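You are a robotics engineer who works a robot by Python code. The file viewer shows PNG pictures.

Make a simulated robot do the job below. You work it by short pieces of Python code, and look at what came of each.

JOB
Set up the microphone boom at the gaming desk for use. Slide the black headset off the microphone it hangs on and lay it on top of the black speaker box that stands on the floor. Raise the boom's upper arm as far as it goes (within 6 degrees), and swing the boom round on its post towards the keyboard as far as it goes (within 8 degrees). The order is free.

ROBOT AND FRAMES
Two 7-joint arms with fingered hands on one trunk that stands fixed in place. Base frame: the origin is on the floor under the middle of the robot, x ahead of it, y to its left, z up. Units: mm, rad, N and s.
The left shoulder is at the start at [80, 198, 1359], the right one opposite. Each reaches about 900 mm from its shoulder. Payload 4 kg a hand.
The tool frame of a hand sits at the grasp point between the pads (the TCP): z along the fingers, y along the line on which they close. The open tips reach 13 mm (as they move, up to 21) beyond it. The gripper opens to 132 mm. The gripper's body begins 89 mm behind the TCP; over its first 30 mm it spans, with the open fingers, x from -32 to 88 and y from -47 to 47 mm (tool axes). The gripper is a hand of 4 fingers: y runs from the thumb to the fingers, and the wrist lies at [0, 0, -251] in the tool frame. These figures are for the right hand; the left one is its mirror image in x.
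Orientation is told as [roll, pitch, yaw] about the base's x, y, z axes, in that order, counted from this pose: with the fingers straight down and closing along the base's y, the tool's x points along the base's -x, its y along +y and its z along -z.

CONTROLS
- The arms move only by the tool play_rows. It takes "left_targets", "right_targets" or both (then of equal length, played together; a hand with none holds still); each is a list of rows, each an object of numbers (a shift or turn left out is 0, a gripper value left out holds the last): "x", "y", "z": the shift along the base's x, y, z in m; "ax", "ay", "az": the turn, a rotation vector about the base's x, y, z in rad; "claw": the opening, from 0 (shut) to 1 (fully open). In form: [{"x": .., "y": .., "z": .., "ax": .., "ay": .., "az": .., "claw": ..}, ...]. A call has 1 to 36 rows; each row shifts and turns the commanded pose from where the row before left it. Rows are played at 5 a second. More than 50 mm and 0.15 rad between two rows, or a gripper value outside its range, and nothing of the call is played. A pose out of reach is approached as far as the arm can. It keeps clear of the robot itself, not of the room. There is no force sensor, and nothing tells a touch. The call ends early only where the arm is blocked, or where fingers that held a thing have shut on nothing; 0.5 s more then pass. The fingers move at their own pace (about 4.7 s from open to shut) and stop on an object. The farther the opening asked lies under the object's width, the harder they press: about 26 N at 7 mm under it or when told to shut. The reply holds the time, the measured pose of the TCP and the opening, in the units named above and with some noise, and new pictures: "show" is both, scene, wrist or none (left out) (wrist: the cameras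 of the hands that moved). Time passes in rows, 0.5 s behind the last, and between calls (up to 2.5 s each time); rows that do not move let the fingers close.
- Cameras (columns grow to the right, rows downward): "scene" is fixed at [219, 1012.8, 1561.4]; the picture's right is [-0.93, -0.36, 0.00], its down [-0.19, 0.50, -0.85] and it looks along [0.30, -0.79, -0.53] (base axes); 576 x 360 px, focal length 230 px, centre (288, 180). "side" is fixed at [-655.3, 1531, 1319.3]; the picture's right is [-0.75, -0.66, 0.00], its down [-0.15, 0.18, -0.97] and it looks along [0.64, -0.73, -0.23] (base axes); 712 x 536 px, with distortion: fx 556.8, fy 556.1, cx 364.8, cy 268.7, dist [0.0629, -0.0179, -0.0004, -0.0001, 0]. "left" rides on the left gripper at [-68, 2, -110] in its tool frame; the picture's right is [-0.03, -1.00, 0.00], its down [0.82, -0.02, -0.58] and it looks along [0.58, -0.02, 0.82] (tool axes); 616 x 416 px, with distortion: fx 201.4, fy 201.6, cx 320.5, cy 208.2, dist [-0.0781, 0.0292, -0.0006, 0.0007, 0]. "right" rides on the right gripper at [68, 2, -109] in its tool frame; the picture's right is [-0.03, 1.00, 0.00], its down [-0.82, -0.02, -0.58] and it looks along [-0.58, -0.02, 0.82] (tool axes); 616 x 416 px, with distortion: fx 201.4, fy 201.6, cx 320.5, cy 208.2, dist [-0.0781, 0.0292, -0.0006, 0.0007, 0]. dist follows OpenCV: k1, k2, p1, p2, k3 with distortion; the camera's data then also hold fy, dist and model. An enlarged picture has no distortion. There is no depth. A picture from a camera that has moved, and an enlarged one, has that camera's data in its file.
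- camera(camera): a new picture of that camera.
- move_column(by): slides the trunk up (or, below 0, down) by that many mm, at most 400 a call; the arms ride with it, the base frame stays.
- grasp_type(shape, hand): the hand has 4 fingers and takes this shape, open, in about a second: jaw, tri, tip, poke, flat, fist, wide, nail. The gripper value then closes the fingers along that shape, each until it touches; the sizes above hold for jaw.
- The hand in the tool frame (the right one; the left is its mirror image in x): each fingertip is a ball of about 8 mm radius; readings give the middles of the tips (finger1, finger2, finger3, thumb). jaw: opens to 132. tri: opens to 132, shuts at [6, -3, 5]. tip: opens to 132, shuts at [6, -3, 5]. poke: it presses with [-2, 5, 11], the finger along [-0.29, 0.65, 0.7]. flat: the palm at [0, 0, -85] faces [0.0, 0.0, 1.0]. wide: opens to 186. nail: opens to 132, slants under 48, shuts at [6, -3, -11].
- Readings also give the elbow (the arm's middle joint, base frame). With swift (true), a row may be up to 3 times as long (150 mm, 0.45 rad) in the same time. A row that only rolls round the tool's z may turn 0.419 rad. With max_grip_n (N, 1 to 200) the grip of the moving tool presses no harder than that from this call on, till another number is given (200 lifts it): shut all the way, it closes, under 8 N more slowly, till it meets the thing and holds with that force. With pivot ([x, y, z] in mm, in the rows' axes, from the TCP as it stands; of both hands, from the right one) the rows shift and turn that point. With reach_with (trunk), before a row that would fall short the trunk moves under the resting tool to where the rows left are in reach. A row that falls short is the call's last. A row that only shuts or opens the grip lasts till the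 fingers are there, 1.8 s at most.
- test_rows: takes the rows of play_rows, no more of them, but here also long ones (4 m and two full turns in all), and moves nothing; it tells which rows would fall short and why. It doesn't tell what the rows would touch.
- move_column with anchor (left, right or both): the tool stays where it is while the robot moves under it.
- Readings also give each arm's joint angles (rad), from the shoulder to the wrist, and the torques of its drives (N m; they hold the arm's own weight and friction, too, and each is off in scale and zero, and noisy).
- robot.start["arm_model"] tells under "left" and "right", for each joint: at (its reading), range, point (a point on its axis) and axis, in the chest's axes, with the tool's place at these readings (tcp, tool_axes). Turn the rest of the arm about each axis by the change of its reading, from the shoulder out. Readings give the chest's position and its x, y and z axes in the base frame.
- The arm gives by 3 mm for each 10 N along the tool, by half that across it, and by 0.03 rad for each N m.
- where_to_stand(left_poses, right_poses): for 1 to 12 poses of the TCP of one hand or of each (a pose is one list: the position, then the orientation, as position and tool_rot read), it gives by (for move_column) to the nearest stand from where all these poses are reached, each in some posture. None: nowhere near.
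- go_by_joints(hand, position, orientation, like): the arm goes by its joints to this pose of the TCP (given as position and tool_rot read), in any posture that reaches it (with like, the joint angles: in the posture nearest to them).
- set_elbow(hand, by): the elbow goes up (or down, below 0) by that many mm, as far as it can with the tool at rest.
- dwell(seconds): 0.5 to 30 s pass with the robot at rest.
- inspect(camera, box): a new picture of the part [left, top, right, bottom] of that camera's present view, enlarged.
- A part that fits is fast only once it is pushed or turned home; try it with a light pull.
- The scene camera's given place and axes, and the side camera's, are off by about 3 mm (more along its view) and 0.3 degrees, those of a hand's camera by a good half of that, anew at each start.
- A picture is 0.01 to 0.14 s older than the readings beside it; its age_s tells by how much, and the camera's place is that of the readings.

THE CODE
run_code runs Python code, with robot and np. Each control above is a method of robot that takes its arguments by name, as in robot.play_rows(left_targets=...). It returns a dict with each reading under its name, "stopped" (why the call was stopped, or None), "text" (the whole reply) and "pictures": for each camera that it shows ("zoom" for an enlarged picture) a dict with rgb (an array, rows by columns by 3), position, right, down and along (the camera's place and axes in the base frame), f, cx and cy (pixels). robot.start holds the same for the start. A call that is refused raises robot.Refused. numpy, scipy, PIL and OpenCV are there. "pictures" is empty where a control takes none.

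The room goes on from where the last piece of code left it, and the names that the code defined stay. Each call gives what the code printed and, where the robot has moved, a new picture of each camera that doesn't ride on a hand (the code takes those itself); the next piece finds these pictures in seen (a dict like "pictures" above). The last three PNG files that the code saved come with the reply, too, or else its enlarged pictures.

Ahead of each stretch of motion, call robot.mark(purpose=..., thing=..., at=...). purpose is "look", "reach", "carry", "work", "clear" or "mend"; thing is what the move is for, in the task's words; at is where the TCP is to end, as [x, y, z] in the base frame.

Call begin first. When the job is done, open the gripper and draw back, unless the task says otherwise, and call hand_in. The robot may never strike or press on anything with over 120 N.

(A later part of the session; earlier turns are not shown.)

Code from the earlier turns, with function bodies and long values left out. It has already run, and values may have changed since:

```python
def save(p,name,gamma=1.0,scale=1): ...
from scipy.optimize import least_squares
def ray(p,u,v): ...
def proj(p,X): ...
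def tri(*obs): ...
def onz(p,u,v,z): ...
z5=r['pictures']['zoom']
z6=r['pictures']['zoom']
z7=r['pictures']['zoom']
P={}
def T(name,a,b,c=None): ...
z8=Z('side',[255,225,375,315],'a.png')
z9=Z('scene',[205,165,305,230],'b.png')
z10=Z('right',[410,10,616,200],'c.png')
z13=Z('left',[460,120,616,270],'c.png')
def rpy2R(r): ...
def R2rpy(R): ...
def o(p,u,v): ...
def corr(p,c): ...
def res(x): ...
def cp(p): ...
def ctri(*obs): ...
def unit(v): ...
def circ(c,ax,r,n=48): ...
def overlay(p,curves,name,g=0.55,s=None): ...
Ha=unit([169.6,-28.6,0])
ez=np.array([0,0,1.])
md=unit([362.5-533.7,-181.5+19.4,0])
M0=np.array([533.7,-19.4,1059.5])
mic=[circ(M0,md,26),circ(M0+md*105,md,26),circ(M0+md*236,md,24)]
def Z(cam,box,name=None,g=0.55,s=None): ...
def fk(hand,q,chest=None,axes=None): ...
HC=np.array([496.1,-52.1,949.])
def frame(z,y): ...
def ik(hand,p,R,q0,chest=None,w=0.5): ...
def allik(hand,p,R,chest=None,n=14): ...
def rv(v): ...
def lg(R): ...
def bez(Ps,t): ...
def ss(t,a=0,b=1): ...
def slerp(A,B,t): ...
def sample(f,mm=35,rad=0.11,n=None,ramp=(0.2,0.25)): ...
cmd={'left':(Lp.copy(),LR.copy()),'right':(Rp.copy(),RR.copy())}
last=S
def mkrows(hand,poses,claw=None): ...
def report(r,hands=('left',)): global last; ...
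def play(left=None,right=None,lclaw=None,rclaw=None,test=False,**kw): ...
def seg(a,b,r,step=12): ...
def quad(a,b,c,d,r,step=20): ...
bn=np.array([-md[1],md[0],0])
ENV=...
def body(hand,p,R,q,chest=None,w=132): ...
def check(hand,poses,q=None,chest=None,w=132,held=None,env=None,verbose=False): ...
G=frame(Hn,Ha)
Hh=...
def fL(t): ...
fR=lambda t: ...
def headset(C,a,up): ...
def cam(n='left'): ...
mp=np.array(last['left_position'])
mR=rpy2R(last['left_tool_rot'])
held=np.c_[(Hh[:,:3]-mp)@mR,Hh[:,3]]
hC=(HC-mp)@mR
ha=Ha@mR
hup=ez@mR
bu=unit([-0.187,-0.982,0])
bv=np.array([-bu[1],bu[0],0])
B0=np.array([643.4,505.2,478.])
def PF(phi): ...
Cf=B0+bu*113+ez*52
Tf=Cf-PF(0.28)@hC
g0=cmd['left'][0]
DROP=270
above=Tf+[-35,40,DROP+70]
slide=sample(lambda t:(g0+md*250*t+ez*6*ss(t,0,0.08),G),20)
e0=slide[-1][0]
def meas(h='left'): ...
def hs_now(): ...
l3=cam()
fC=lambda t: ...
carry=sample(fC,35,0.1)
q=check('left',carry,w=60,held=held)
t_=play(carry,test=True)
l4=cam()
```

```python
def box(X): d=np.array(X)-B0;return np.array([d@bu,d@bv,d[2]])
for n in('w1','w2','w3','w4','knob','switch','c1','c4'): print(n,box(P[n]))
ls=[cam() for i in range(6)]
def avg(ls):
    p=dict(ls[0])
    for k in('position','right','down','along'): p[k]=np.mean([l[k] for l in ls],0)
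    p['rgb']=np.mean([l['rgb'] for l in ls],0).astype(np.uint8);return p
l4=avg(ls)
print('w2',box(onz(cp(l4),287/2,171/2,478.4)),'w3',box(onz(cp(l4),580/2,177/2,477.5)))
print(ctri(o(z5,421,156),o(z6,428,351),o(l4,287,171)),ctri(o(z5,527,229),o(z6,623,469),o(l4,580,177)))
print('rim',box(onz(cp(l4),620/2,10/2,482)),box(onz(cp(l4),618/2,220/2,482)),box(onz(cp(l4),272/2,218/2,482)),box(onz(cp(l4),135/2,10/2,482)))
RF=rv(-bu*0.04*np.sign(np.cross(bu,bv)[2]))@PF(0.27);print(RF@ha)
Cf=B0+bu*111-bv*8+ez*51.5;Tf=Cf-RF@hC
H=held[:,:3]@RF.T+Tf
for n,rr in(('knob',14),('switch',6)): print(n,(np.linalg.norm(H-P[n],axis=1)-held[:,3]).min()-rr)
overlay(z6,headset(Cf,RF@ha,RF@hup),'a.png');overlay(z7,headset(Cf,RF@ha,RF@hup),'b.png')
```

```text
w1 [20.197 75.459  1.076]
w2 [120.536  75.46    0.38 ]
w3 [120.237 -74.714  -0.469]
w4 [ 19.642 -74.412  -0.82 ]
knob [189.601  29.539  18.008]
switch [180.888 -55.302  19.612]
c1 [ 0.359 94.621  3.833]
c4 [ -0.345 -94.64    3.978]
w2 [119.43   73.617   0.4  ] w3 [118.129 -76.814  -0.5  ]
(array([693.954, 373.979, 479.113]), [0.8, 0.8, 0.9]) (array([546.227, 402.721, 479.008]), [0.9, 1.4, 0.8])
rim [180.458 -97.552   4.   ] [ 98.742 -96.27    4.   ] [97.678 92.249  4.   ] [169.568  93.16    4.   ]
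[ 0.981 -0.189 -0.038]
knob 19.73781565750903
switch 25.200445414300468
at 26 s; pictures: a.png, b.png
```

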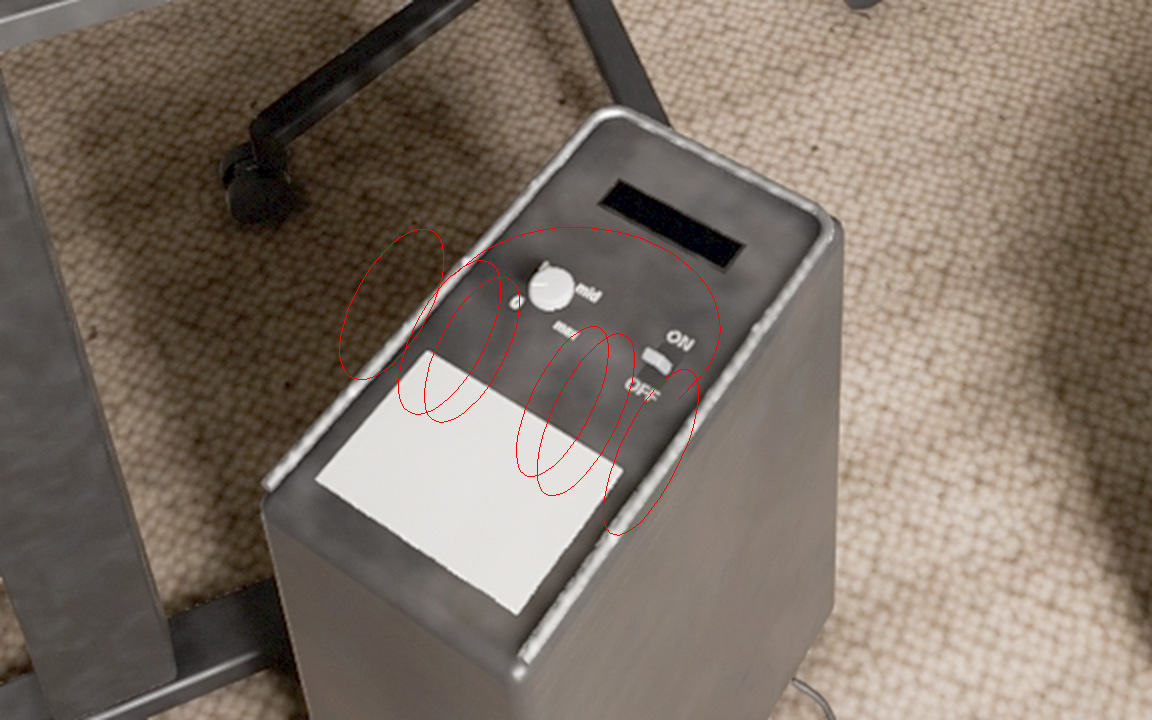

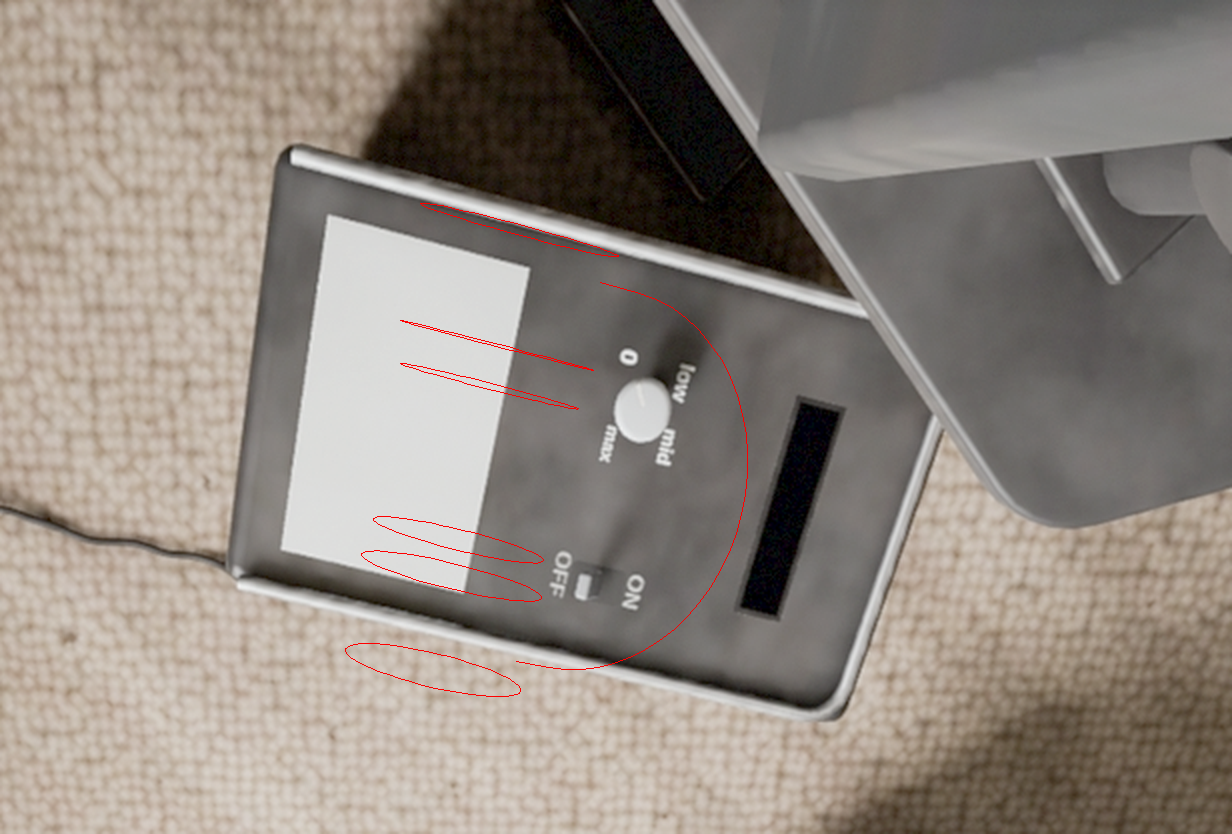

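```python
Cf=B0+bu*110-bv*9.5+ez*52;Tf=Cf-RF@hC
off=np.array([-3.2,-2.6,1.8]);Roff=rv([-0.003,0.005,0.004])
p0,Q0=cmd['left'];p1=Tf-off;Q1=Roff.T@RF
ps=sample(lambda t:(bez([p0,p1+ez*65,p1+ez*40,p1],t),slerp(Q0,Q1,ss(t,0,0.7))),12,0.04,ramp=(0.15,0.5))
r=play(ps)
p,R=meas();print('centre',box(p+R@hC),'apex',box(p+R@(hC+149*hup)))
l5=cam();overlay(l5,[],'a.png')
y1=Z('scene',[225,240,305,310]);overlay(y1,hs_now(),'b.png')
y2=Z('side',[255,345,375,425]);overlay(y2,[],'c.png')
```

```text
t 28.3 stopped None chest [2.3, -1.0, 1091.2]
left [550.  409.4 539. ] err [-3.465 -1.887  2.764] rot err [-0.004 -0.001  0.004] w 59.3
  q [0.3, 0.211, 0.625, 0.654, 0.248, -1.67, 0.044] tau [-1.06, 18.67, 11.17, 6.34, -0.04, 0.18, 0.07] elbow [256.5, 249.5, 840.6]
centre [109.329  -9.845  53.366] apex [252.795 -11.454  13.169]
at 28 s; pictures: scene, side, a.png, b.png, c.png
```

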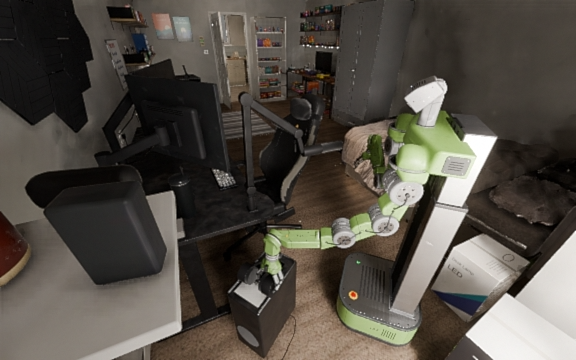

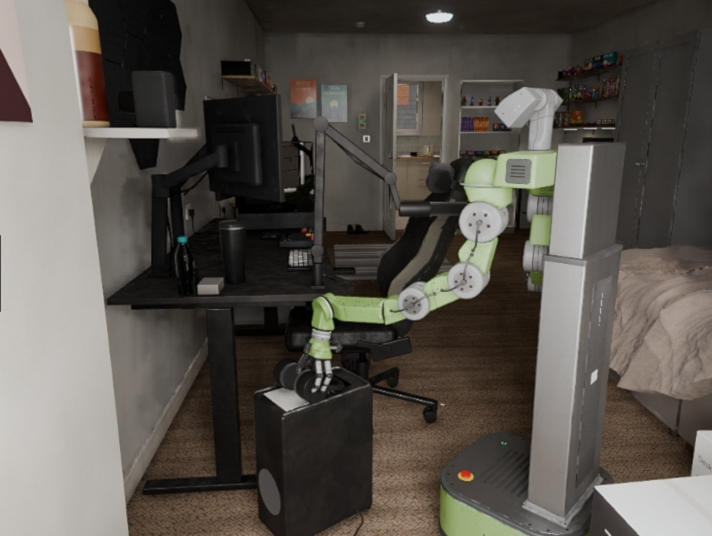

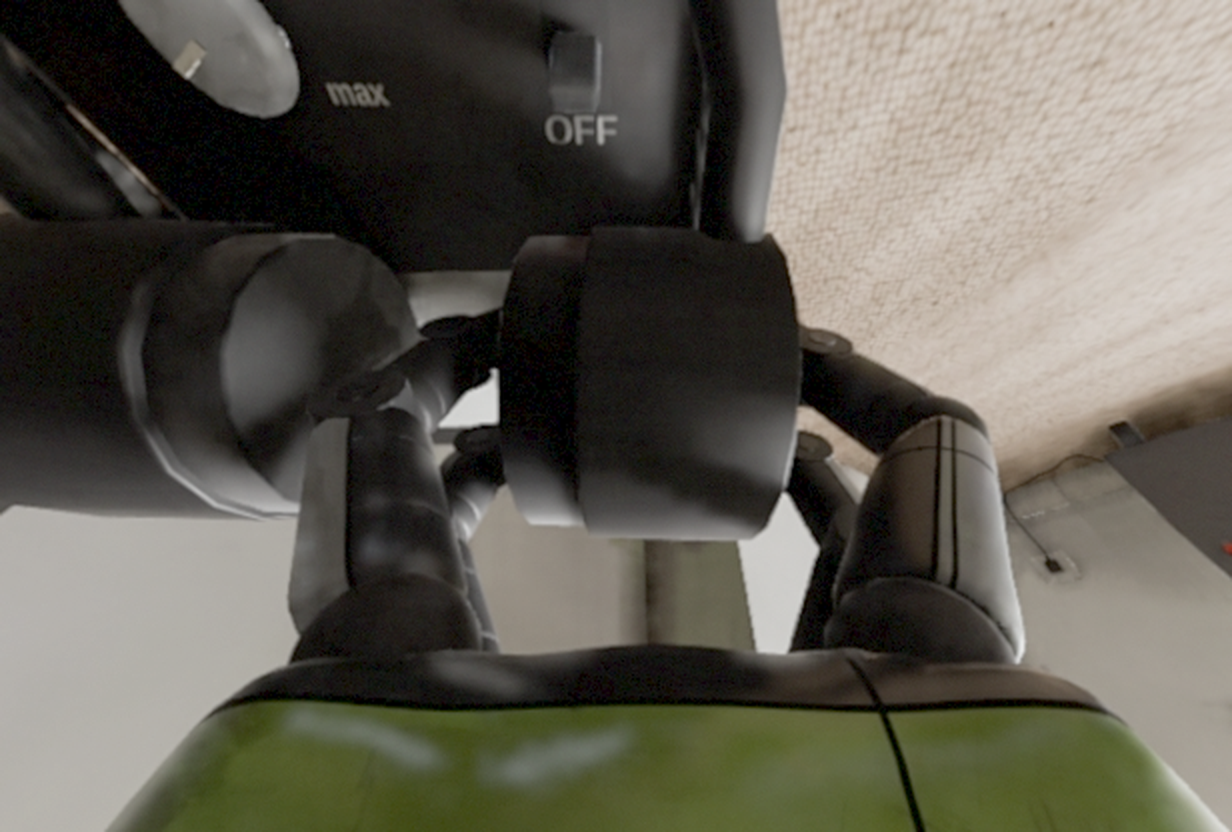

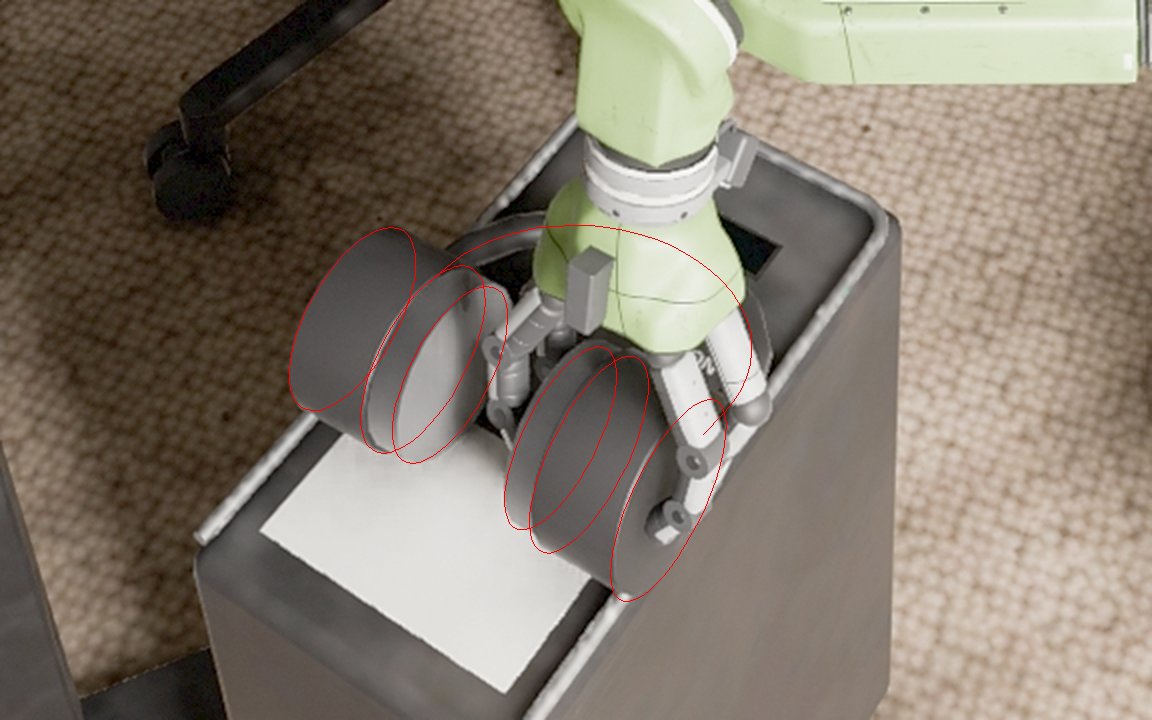

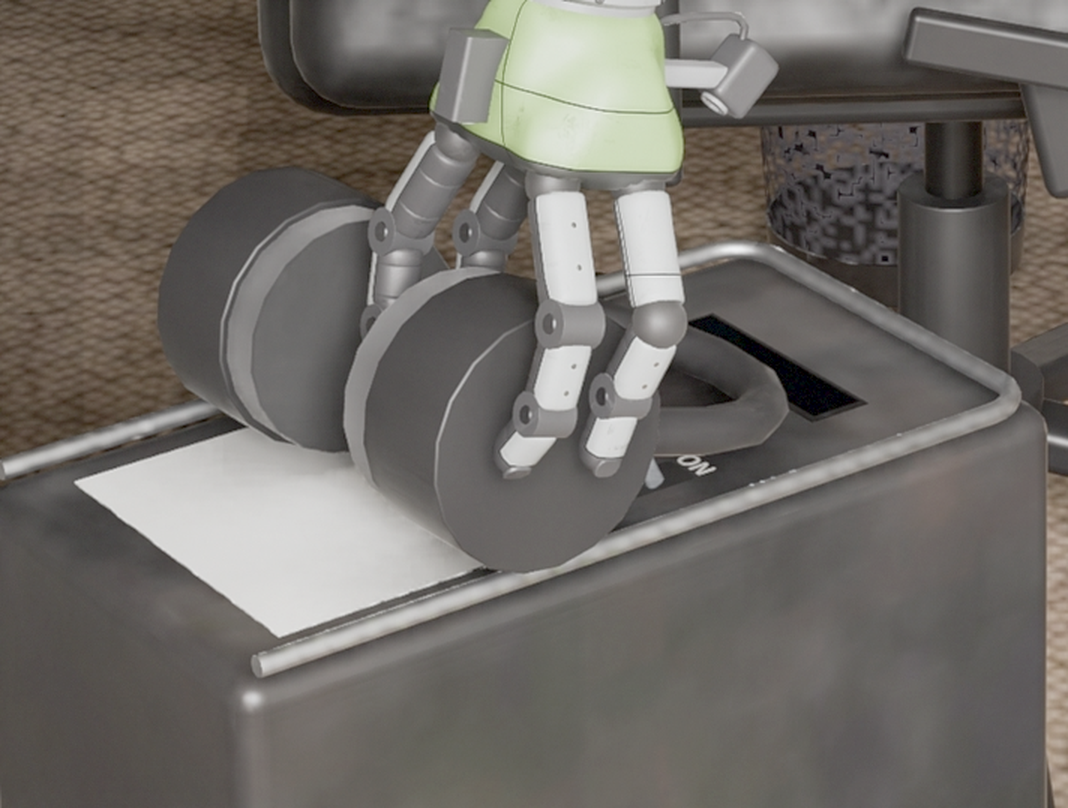

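```python
r=robot.camera(camera='left');print(list(r.keys()))
p0,Q0=cmd['left']
r=play([(p0-ez*1.5,Q0),(p0-ez*3,Q0)])
p,R=meas();print('centre',box(p+R@hC),'apex',box(p+R@(hC+149*hup)))
l6=cam();overlay(l6,[],'a.png')
y2=Z('side',[255,345,375,425]);overlay(y2,[],'c.png')
```

```text
['stopped', 'text', 'taken', 'pictures']
t 29.0 stopped None chest [2.1, -1.1, 1091.3]
left [550.1 408.1 536.4] err [-3.365 -3.187  3.164] rot err [-0.002 -0.005  0.003] w 59.3
  q [0.3, 0.216, 0.618, 0.653, 0.243, -1.66, 0.04] tau [-1.46, 16.72, 10.08, 5.4, 0.19, 0.06, 0.03] elbow [255.8, 253.2, 841.7]
centre [110.616  -9.48   50.959] apex [253.961 -11.086  10.331]
at 29 s; pictures: scene, side, a.png, c.png
```

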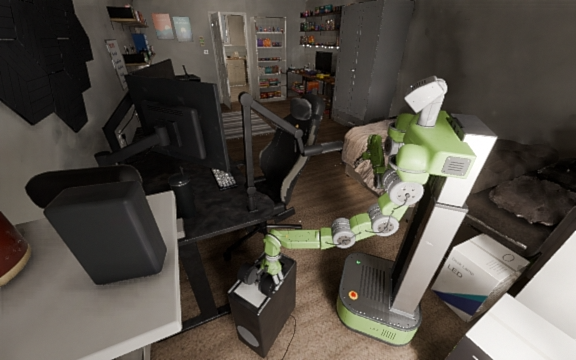

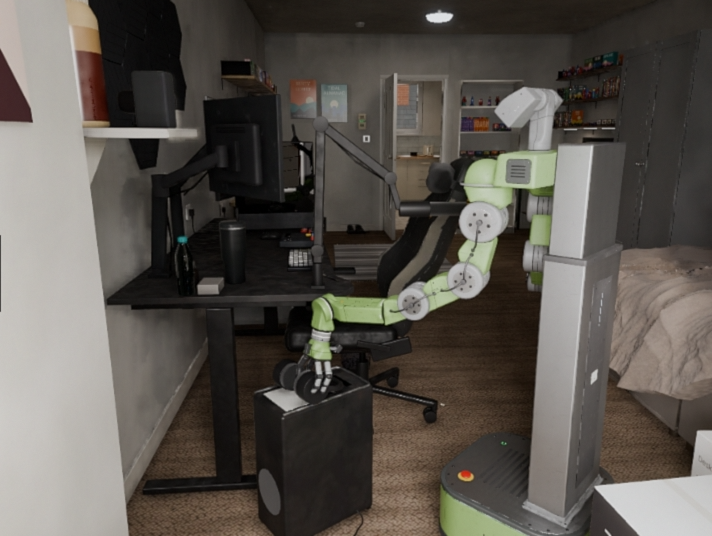

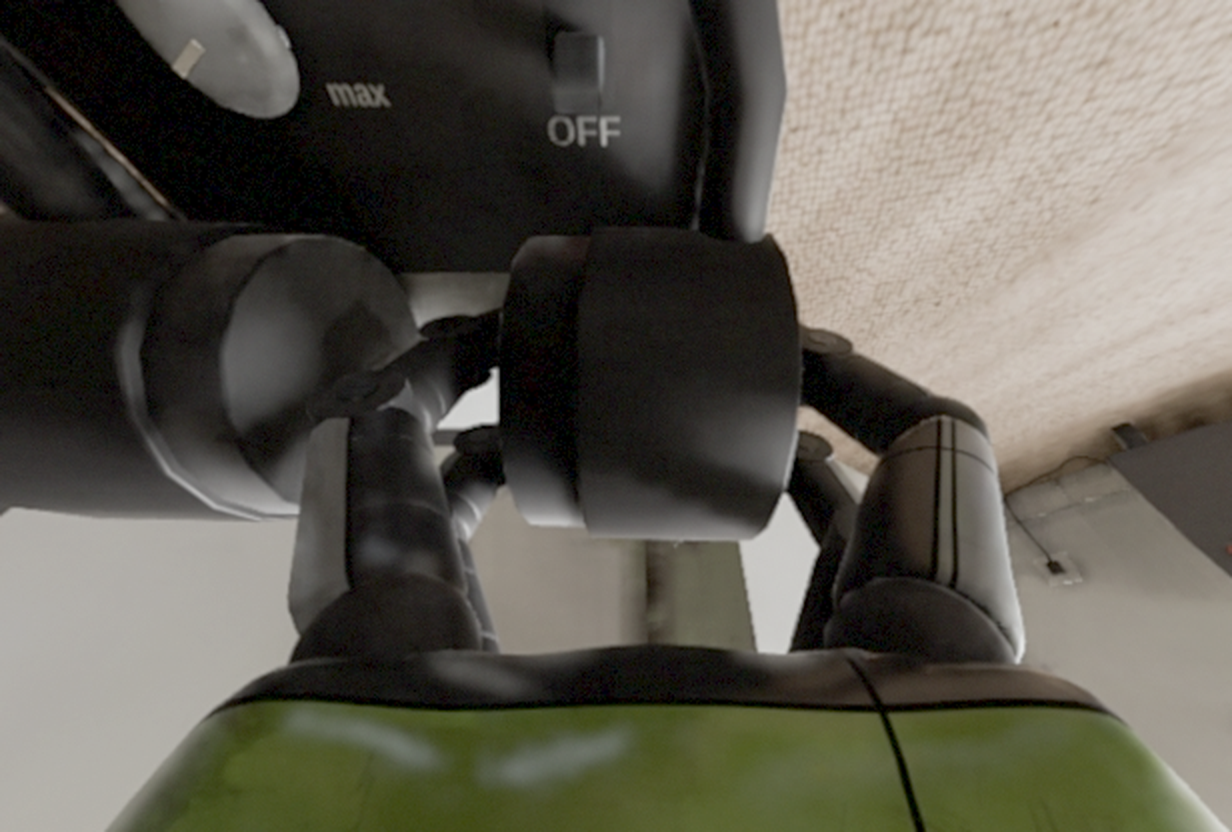

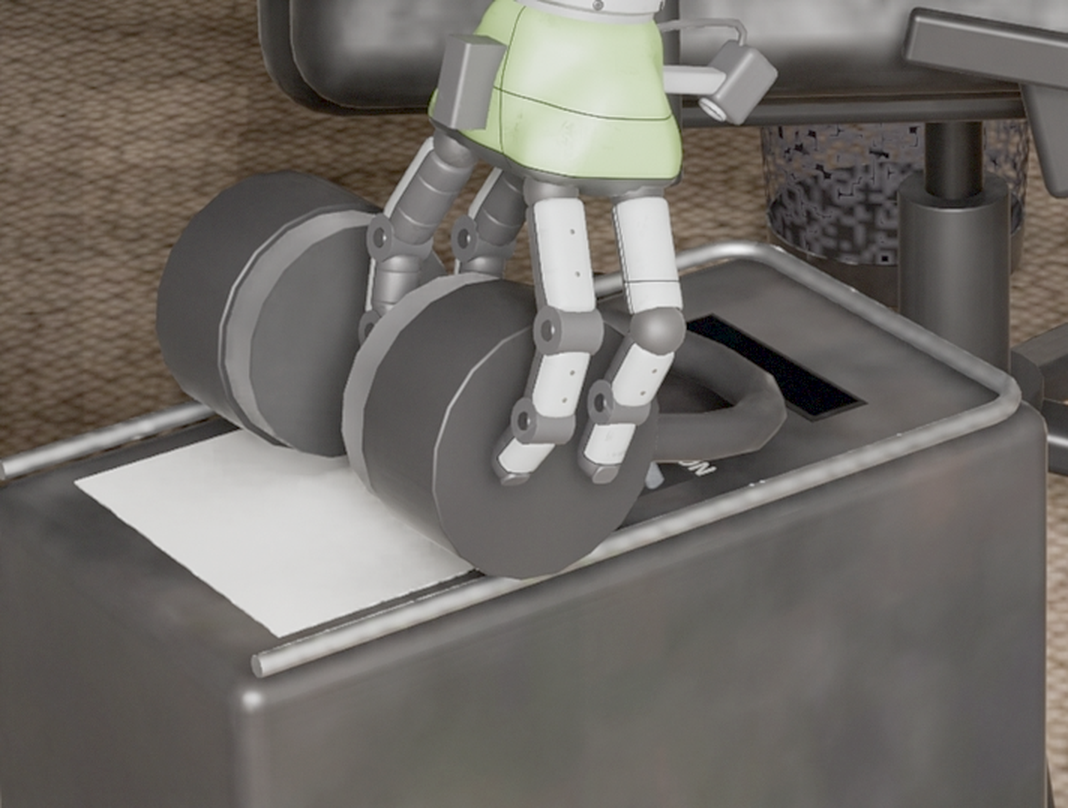

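```python
p0,Q0=cmd['left']
p1=p0-Q0[:,2]*95+[-15,0,0]
robot.mark(purpose='clear',thing='black headset',at=p1.round().tolist())
ps=sample(lambda t:(bez([p0,p0-Q0[:,2]*80,p1],t),Q0),20)
r=play([(p0,Q0)]+ps,lclaw=0.66)
y1=Z('scene',[225,240,305,310]);overlay(y1,[],'b.png')
y2=Z('side',[255,345,375,425]);overlay(y2,[],'c.png')
l7=cam();overlay(l7,headset(Cf,RF@ha,RF@hup),'a.png')
tang=[o(z8,511,355),o(z8,603,355),o(z8,514,530),o(z8,607,530),o(z9,493,370),o(z9,573,365),o(z9,503,480),o(z9,583,475),o(z10,620,528),o(z10,750,567),o(z10,560,602),o(z10,680,654)]
def f(x):
    out=[]
    for p,u,v in tang:
        oo,d=ray(cp(p),u,v);n=unit(np.cross(d,ez));out.append(abs((np.array([x[0],x[1],0])-oo)@n)-x[2])
    return out
s=least_squares(f,[740,183,18]);print('post',s.x,s.fun)
PO=np.array([s.x[0],s.x[1],0])
for n,X in [('low',P['lowface']),('elbow',P['elbowface']),('head',P['headface']),('mic0',M0),('mic1',M0+md*232),('cable',P['cableend'])]:
    d=X-PO;print(n,d@md,d@bn,d[2],np.degrees(np.arctan2(d[1],d[0])))
```

```text
t 32.4 stopped None chest [1.9, -1.3, 1091.3]
left [532.8 381.9 625.6] err [-3.961 -3.541  0.964] rot err [-0.004  0.003  0.001] w 84.6
  q [0.257, -0.01, 0.951, 0.799, 0.415, -2.023, 0.19] tau [-0.51, 15.79, 10.02, 5.1, 0.06, -0.2, 0.07] elbow [230.0, 238.1, 853.0]
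post [737.846 188.41   18.49 ] [-0.275 -0.132  0.096  0.214 -0.481  0.126  0.798 -0.094 -0.195  0.101 -0.181  0.023]
low 0.7672538531973399 -28.128273888875377 920.8073066527575 134.9985246756696
elbow 20.581656356824453 -27.26514870199966 1346.7897740980648 170.48413554703865
head 256.0991107393871 -10.118300024129763 1168.1155089151405 -138.82648281681548
mic0 291.1180865153802 10.540208774405487 1059.5 -134.4903999155419
mic1 523.1180865153801 10.540208774405496 1059.5 -135.40965689282427
cable 257.71674692559907 26.7483020498066 1059.9290796963282 -130.63845640666972
at 32 s; pictures: scene, side, b.png, c.png, a.png
```

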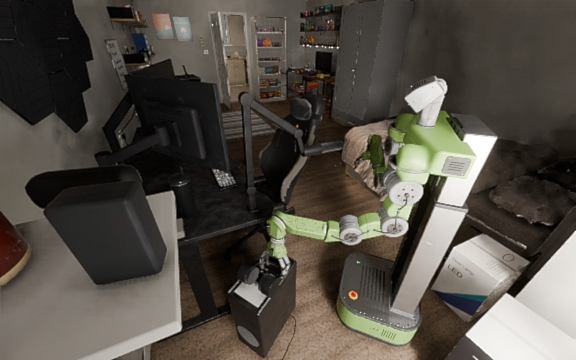

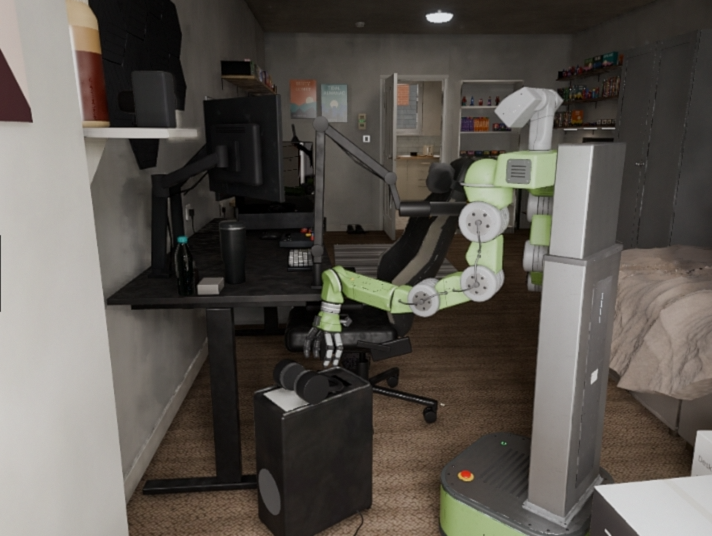

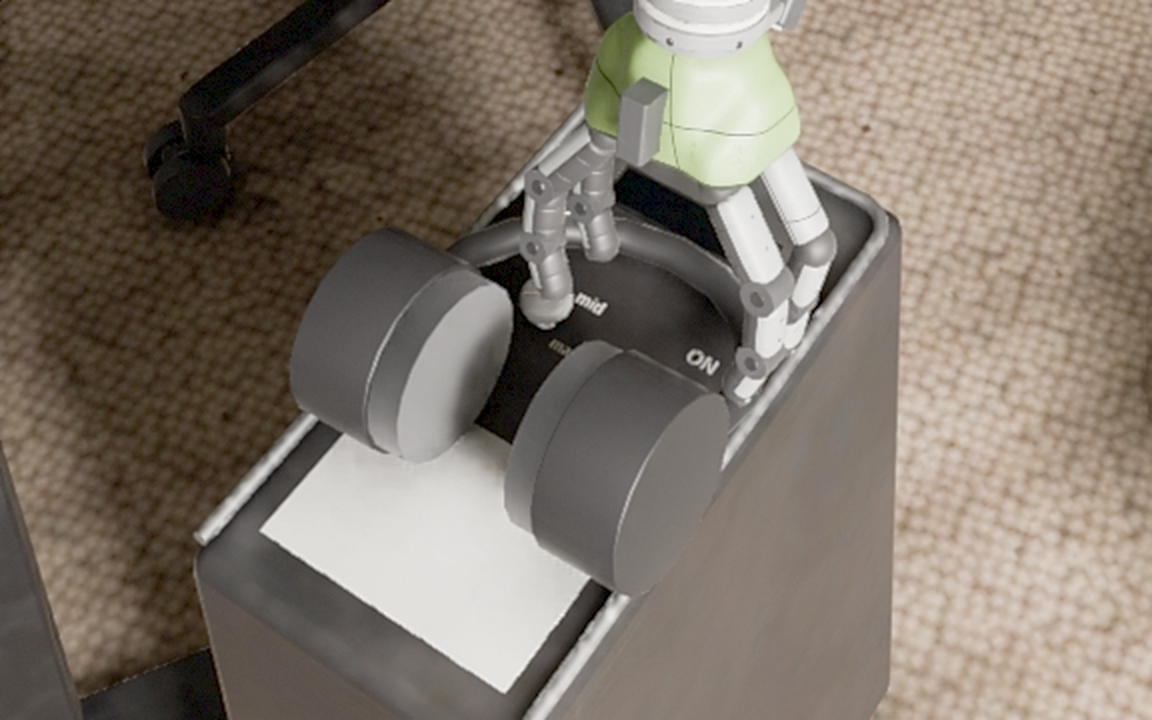

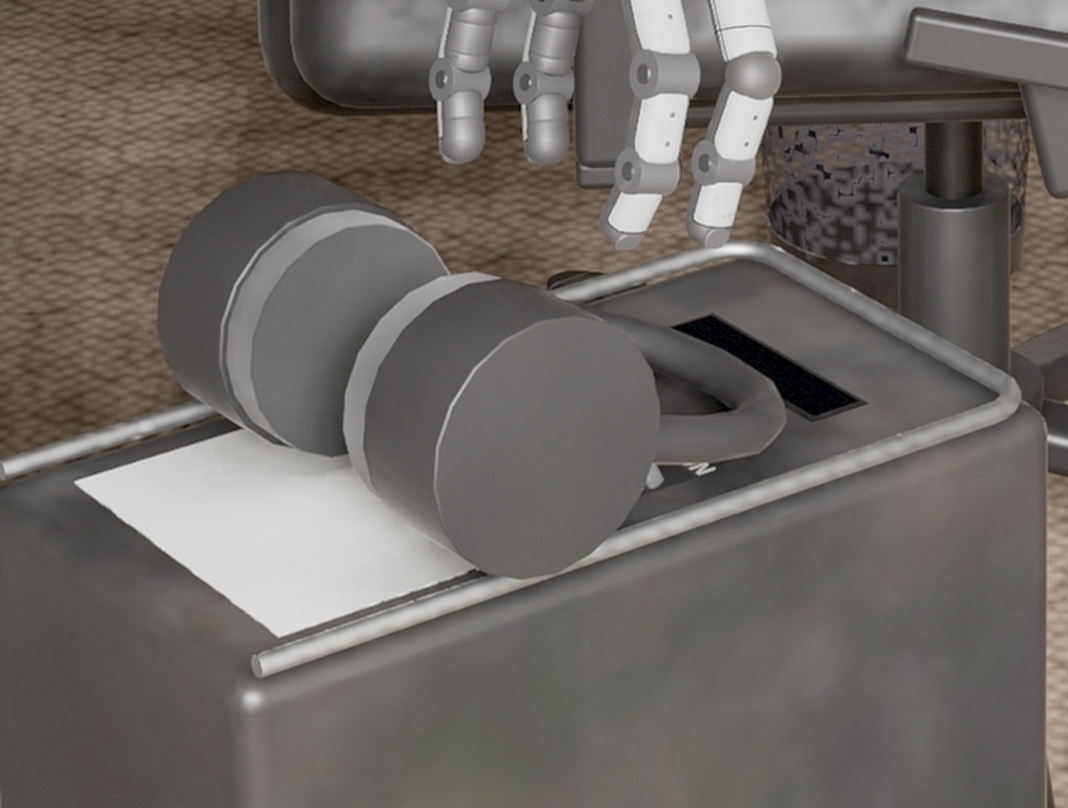

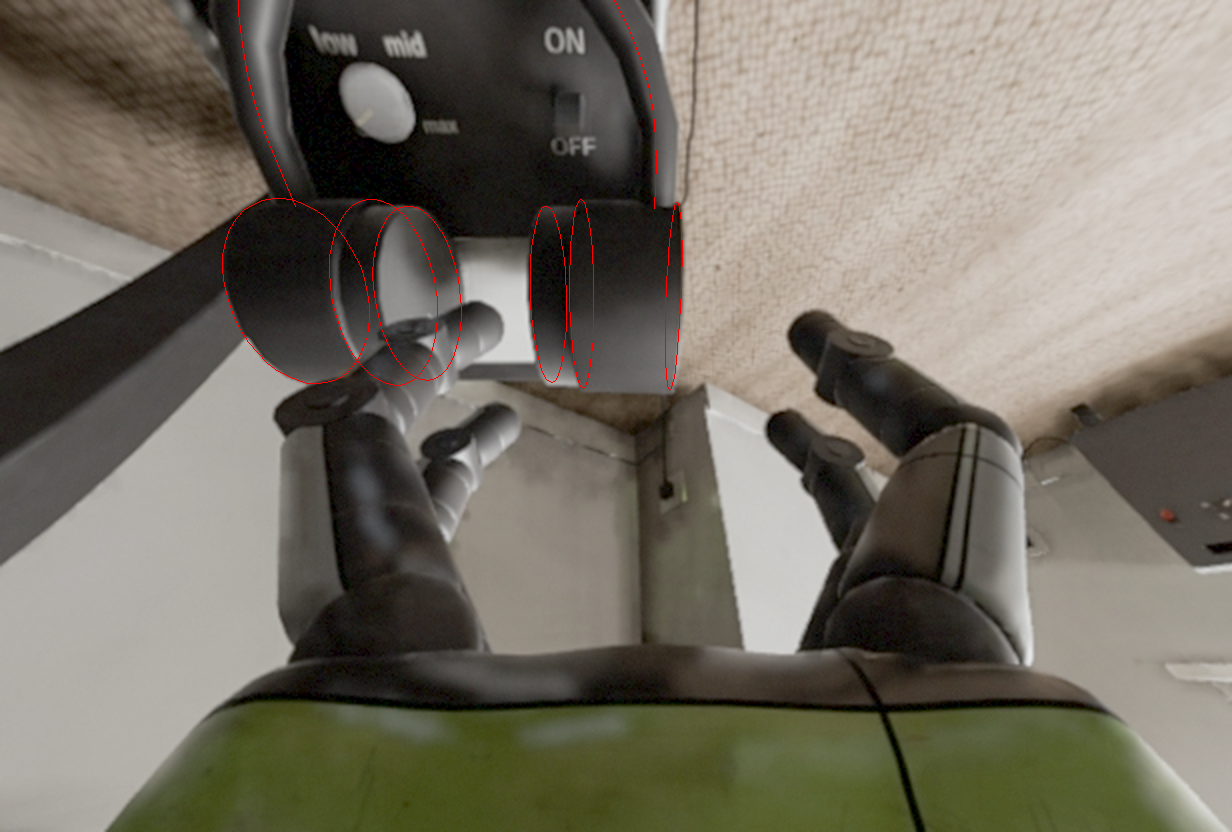

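```python
E0=PO+md*20.6+ez*1346.8;H0=PO+md*256.1+bn*9+ez*1168.1
def boomT(up,sw):
    A=rv(-bn*up*np.sign(np.cross(bn,md)[2])*-1);Bz=rv(ez*sw)
    R=Bz@A;t=Bz@(E0-A@E0-PO)+PO
    return R,t
print(boomT(0.3,0)[0]@H0+boomT(0.3,0)[1],H0)
def bar(a,b,w,h,n=bn):
    d=unit(b-a);u=unit(np.cross(n,d));s=np.cross(d,u)
    return [np.array([a+i*s*w/2+j*u*h/2+(b-a)*t for t in np.linspace(0,1,12)]) for i in(-1,1) for j in(-1,1)]
def boom(up=0,sw=0,w=30):
    R,t=boomT(up,sw);cs=bar(E0,H0,w,32)+[circ(H0-bn*19,bn,22),circ(H0+bn*19,bn,22),circ(M0,md,26),circ(M0+md*105,md,26),circ(M0+md*232,md,24)]
    cs=[c@R.T+t for c in cs]
    R,t=boomT(0,sw);L=PO+ez*920.8
    return cs+[c@R.T+t for c in [circ(E0-bn*28,bn,26),circ(E0+bn*28,bn,26),circ(L-bn*28,bn,22),circ(L+bn*28,bn,22)]]
overlay(z13,boom(),'a.png');overlay(z10,boom(),'b.png');y3=Z('scene',[228,85,348,160]);overlay(y3,boom(),'c.png')
```

```text
[ 527.36   -23.282 1245.676] [ 558.069    5.795 1168.1  ]
at 32 s; pictures: a.png, b.png, c.png
```

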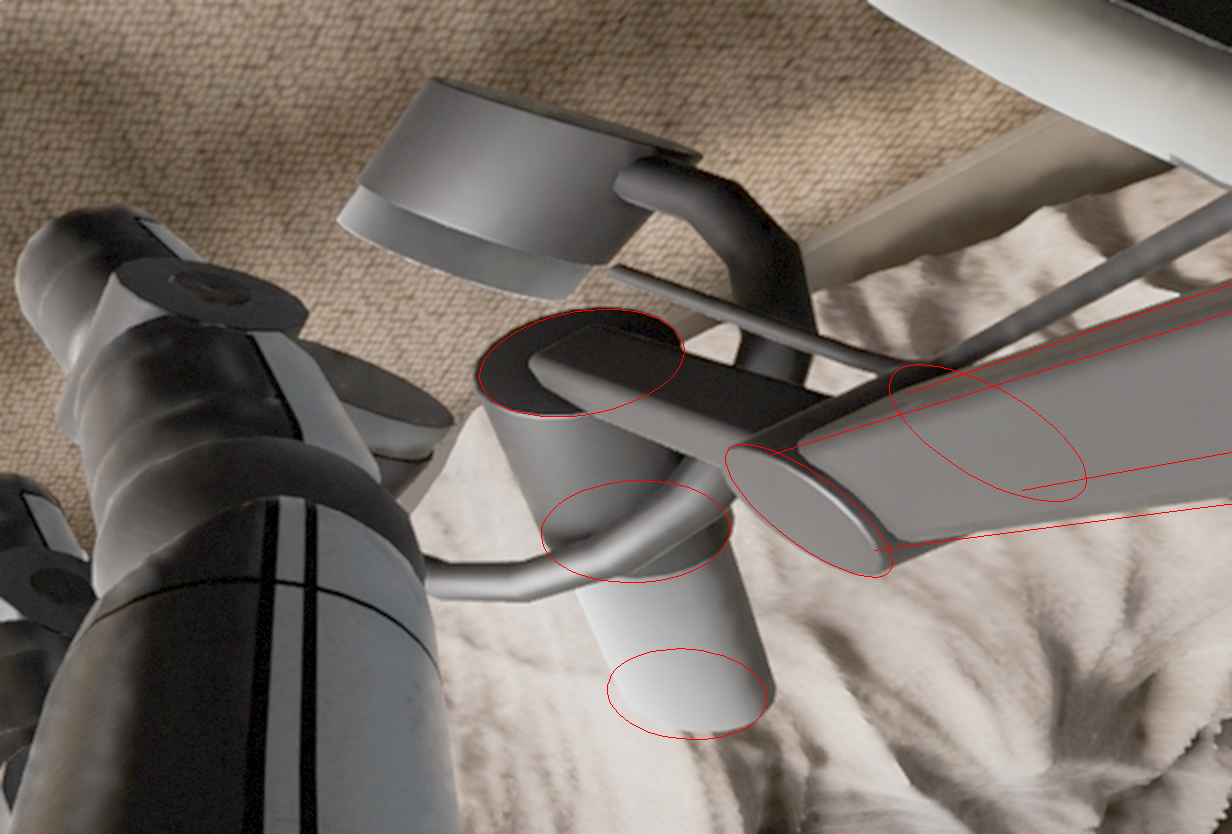

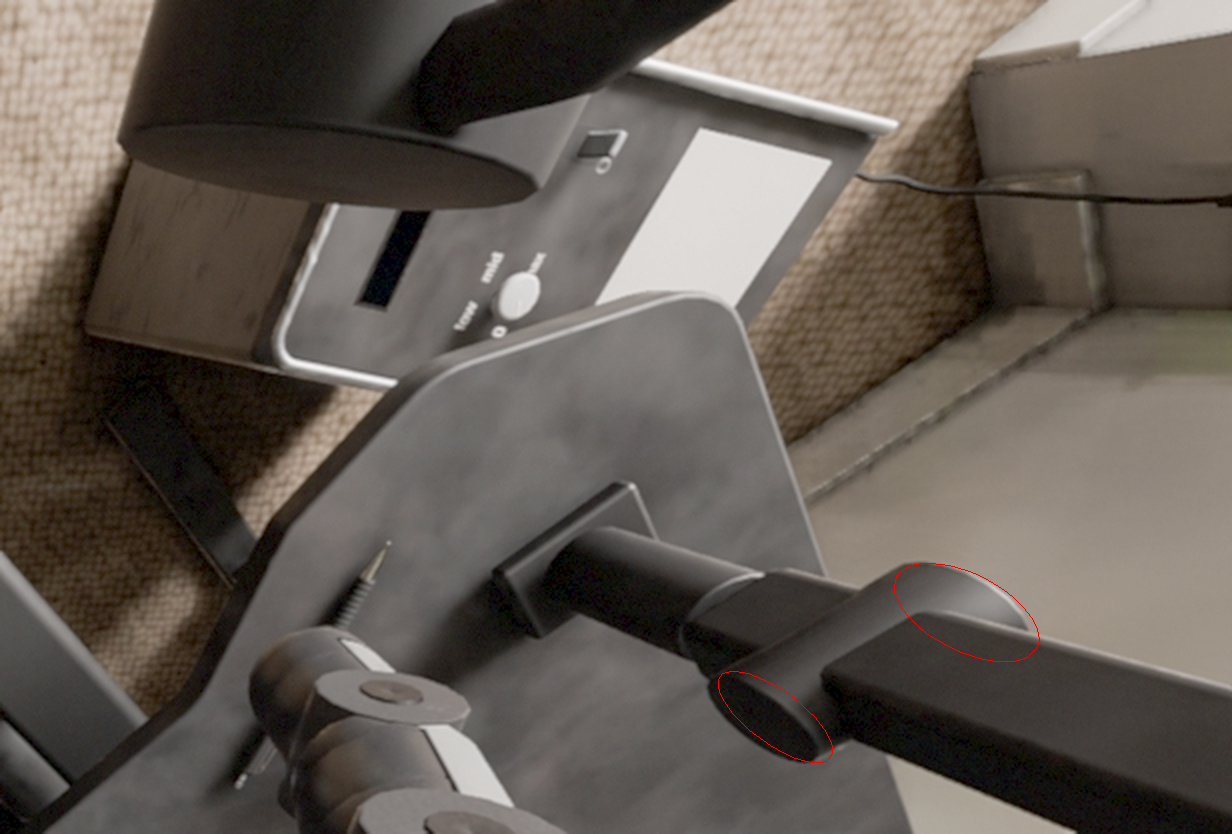

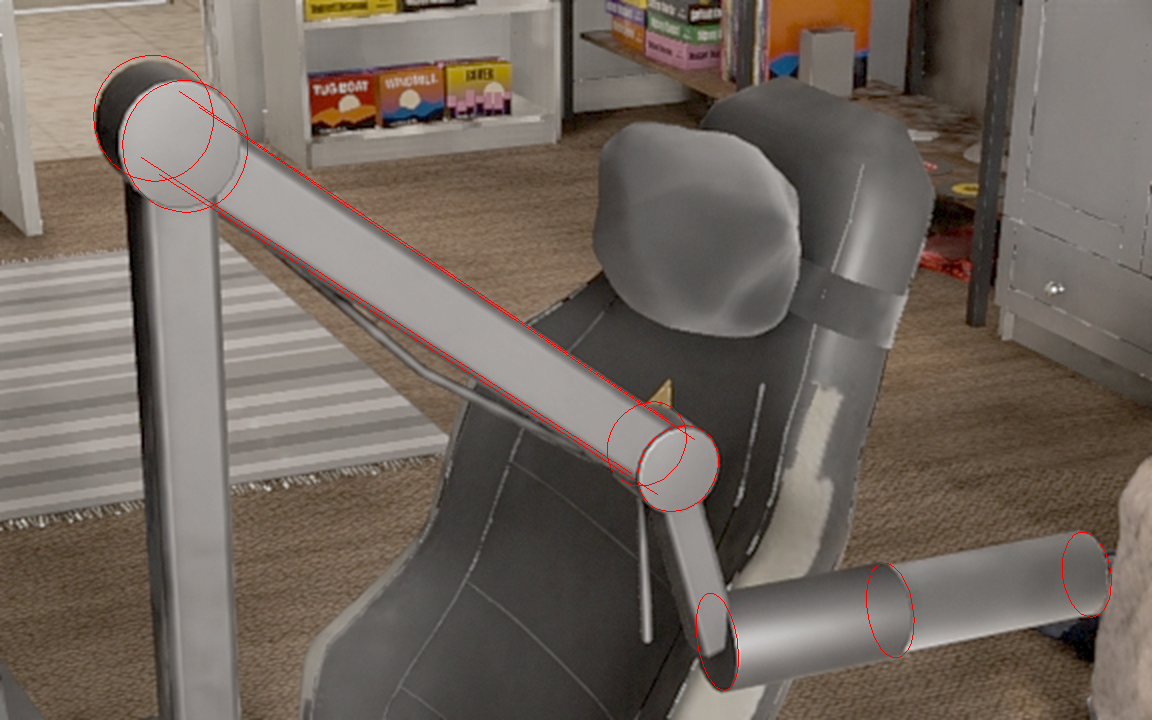

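```python
ud=unit(H0-E0);RG=220
uy=unit(np.cross(bn,ud));print(ud,uy)
GB=rv(-uy*-0.17*1)@frame(np.cross(ud,uy),uy);print(GB,np.degrees(np.arctan2(GB[1,2],GB[0,2])))
gB=E0+ud*RG-GB[:,2]*6
def onboom(up,sw,g=None):
    g=g or (gB,GB);R,t=boomT(np.radians(up),np.radians(sw));return R@g[0]+t,R@g[1]
for rise in(150,220,270):
    ch=np.array(last['chest position'])+ez*rise;q=np.array([0.2,-.5,1.2,1.2,2,-1.5,0]);print('rise',rise)
    for up,sw in[(0,0),(20,0),(40,0),(60,0),(80,0),(40,20),(40,40),(40,60),(40,70),(40,80),(40,90),(70,70)]:
        q,e=ik('left',*onboom(up,sw),q,ch);print(up,sw,q,round(e,1))
D=[([0.353,1.531,0.468,0.023,1.155,-2.709,2.374],[-1.29,23.95,8.78,5.07,0.29,-0.01,0.02]),
([0.255,0.042,0.744,0.394,2.442,-2.564,0.611],[-1.08,13.45,8.44,3.98,1.25,0.41,0.1]),
([0.035,-0.087,0.768,0.552,2.281,-2.199,0.433],[-1.28,12.72,8.18,4.35,1.29,0.31,0.08]),
([0.257,-0.01,0.951,0.799,0.415,-2.023,0.19],[-0.51,15.79,10.02,5.1,0.06,-0.2,0.07])]
def gcols(q):
    t,R,J,A=fk('left',q);C=np.zeros((7,4))
    for k,(X,n) in enumerate([(J[2],2),(J[3],3),(J[5],5),(t,7)]):
        for i in range(n): C[i,k]=np.cross(A[i],X-J[i])[2]*9.81e-3
    return C
def fitg():
    global GM
    A=np.vstack([np.c_[gcols(q),np.eye(7)] for q,_ in D]+[np.c_[np.zeros((7,4)),0.3*np.eye(7)]]);b=np.r_[np.concatenate([t for _,t in D]),np.zeros(7)]
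    GM=np.linalg.lstsq(A,b,rcond=None)[0];print(GM,np.abs(A@GM-b).max())
fitg()
def force(r):
    q=r['left_joint angles'];t,R,J,A=fk('left',q)
    d=np.array(r['left_joint torques'])-np.c_[gcols(q),np.eye(7)]@GM
    M=np.c_[np.cross(A,t-J)/1000,A];w=1/np.array([.5,.6,.4,.3,.15,.15,.1])
    x=np.linalg.lstsq(np.vstack([M*w[:,None],np.c_[np.zeros((3,3)),np.eye(3)/0.4]]),np.r_[d*w,0,0,0],rcond=None)[0]
    return x
print(force(last))
```

```text
[-0.557 -0.57  -0.604] [ 0.439  0.416 -0.797]
[[-0.668  0.439  0.6  ]
 [-0.441  0.416 -0.795]
 [-0.599 -0.797 -0.084]] -52.94922535113348
rise 150
0 0 [ 0.156 -0.358  1.658  0.942  1.614 -1.484  2.112] 0.0
20 0 [ 0.109 -0.281  1.658  1.06   1.582 -1.521  2.66 ] 0.0
40 0 [ 0.102 -0.099  1.658  0.958  1.618 -1.476  3.002] 24.1
60 0 [ 0.125  0.255  1.658  0.461  1.806 -1.357  3.002] 82.6
80 0 [ 0.134  0.537  1.658  0.035  1.941 -1.208  3.002] 117.5
40 20 [-0.162 -0.065  1.658  0.853  0.952 -1.054  3.002] 40.6
40 40 [-0.275  0.261  1.658  0.281  0.485 -0.632  3.002] 76.4
40 60 [-0.244  0.556  1.45   0.035  0.269 -0.381  3.002] 137.1
40 70 [-0.208  0.754  1.201  0.035  0.207 -0.306  3.002] 172.5
40 80 [-0.167  0.958  0.939  0.035  0.158 -0.231  3.002] 207.9
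40 90 [-0.121  1.223  0.593  0.035  0.124 -0.137  3.002] 243.1
70 70 [-0.487  1.334  0.756  0.035  1.715  1.019  1.19 ] 0.0
rise 220
0 0 [ 0.156 -0.511  1.658  0.896  1.652 -1.397  1.881] 0.0
20 0 [ 0.109 -0.492  1.658  1.078  1.606 -1.424  2.435] 0.0
40 0 [ 0.095 -0.326  1.658  1.101  1.584 -1.463  2.972] 0.0
60 0 [ 0.118 -0.115  1.658  0.798  1.751 -1.314  3.002] 61.7
80 0 [ 0.156  0.441  1.658  0.035  1.98  -1.3    3.002] 103.4
40 20 [-0.192 -0.295  1.658  0.989  0.875 -0.976  3.002] 18.2
40 40 [-0.288  0.016  1.658  0.439  0.439 -0.539  3.002] 65.9
40 60 [-0.249  0.387  1.503  0.035  0.243 -0.271  3.002] 130.6
40 70 [-0.211  0.591  1.257  0.035  0.193 -0.203  3.002] 167.7
40 80 [-0.168  0.795  1.001  0.035  0.154 -0.133  3.002] 204.3
40 90 [-0.122  1.033  0.694  0.035  0.129 -0.05   3.002] 240.5
70 70 [-0.487  1.069  0.951  0.035  1.669  0.987  1.285] 0.0
rise 270
0 0 [ 0.156 -0.579  1.658  0.814  1.696 -1.344  1.704] 0.0
20 0 [ 0.109 -0.607  1.658  1.042  1.642 -1.361  2.259] 0.0
40 0 [ 0.095 -0.482  1.658  1.116  1.609 -1.397  2.808] 0.0
60 0 [ 0.118 -0.29   1.658  0.926  1.722 -1.311  3.002] 42.0
80 0 [ 0.15   0.127  1.658  0.349  1.954 -1.256  3.002] 93.8
40 20 [-0.221 -0.429  1.658  1.04   0.804 -0.901  3.002] 1.1
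40 40 [-0.301 -0.109  1.658  0.475  0.395 -0.45   3.002] 57.4
40 60 [-0.254  0.298  1.504  0.035  0.222 -0.187  3.002] 126.2
40 70 [-0.214  0.507  1.257  0.035  0.181 -0.123  3.002] 164.3
40 80 [-0.17   0.716  0.999  0.035  0.151 -0.056  3.002] 201.6
40 90 [-0.467  1.563 -0.211  0.329  1.312  1.178  1.17 ] 44.6
70 70 [-0.487  1.1    0.15   1.063  1.811  1.124  0.947] 0.0
[ 1.086  3.115  1.278  0.485 -1.017  2.473 -2.712 -0.151  0.264 -0.106  0.066] 0.8136117836648896
[ 0.495  0.887 -0.258 -0.247  0.109  0.028]
at 32 s; pictures: none, as the robot has not moved
```

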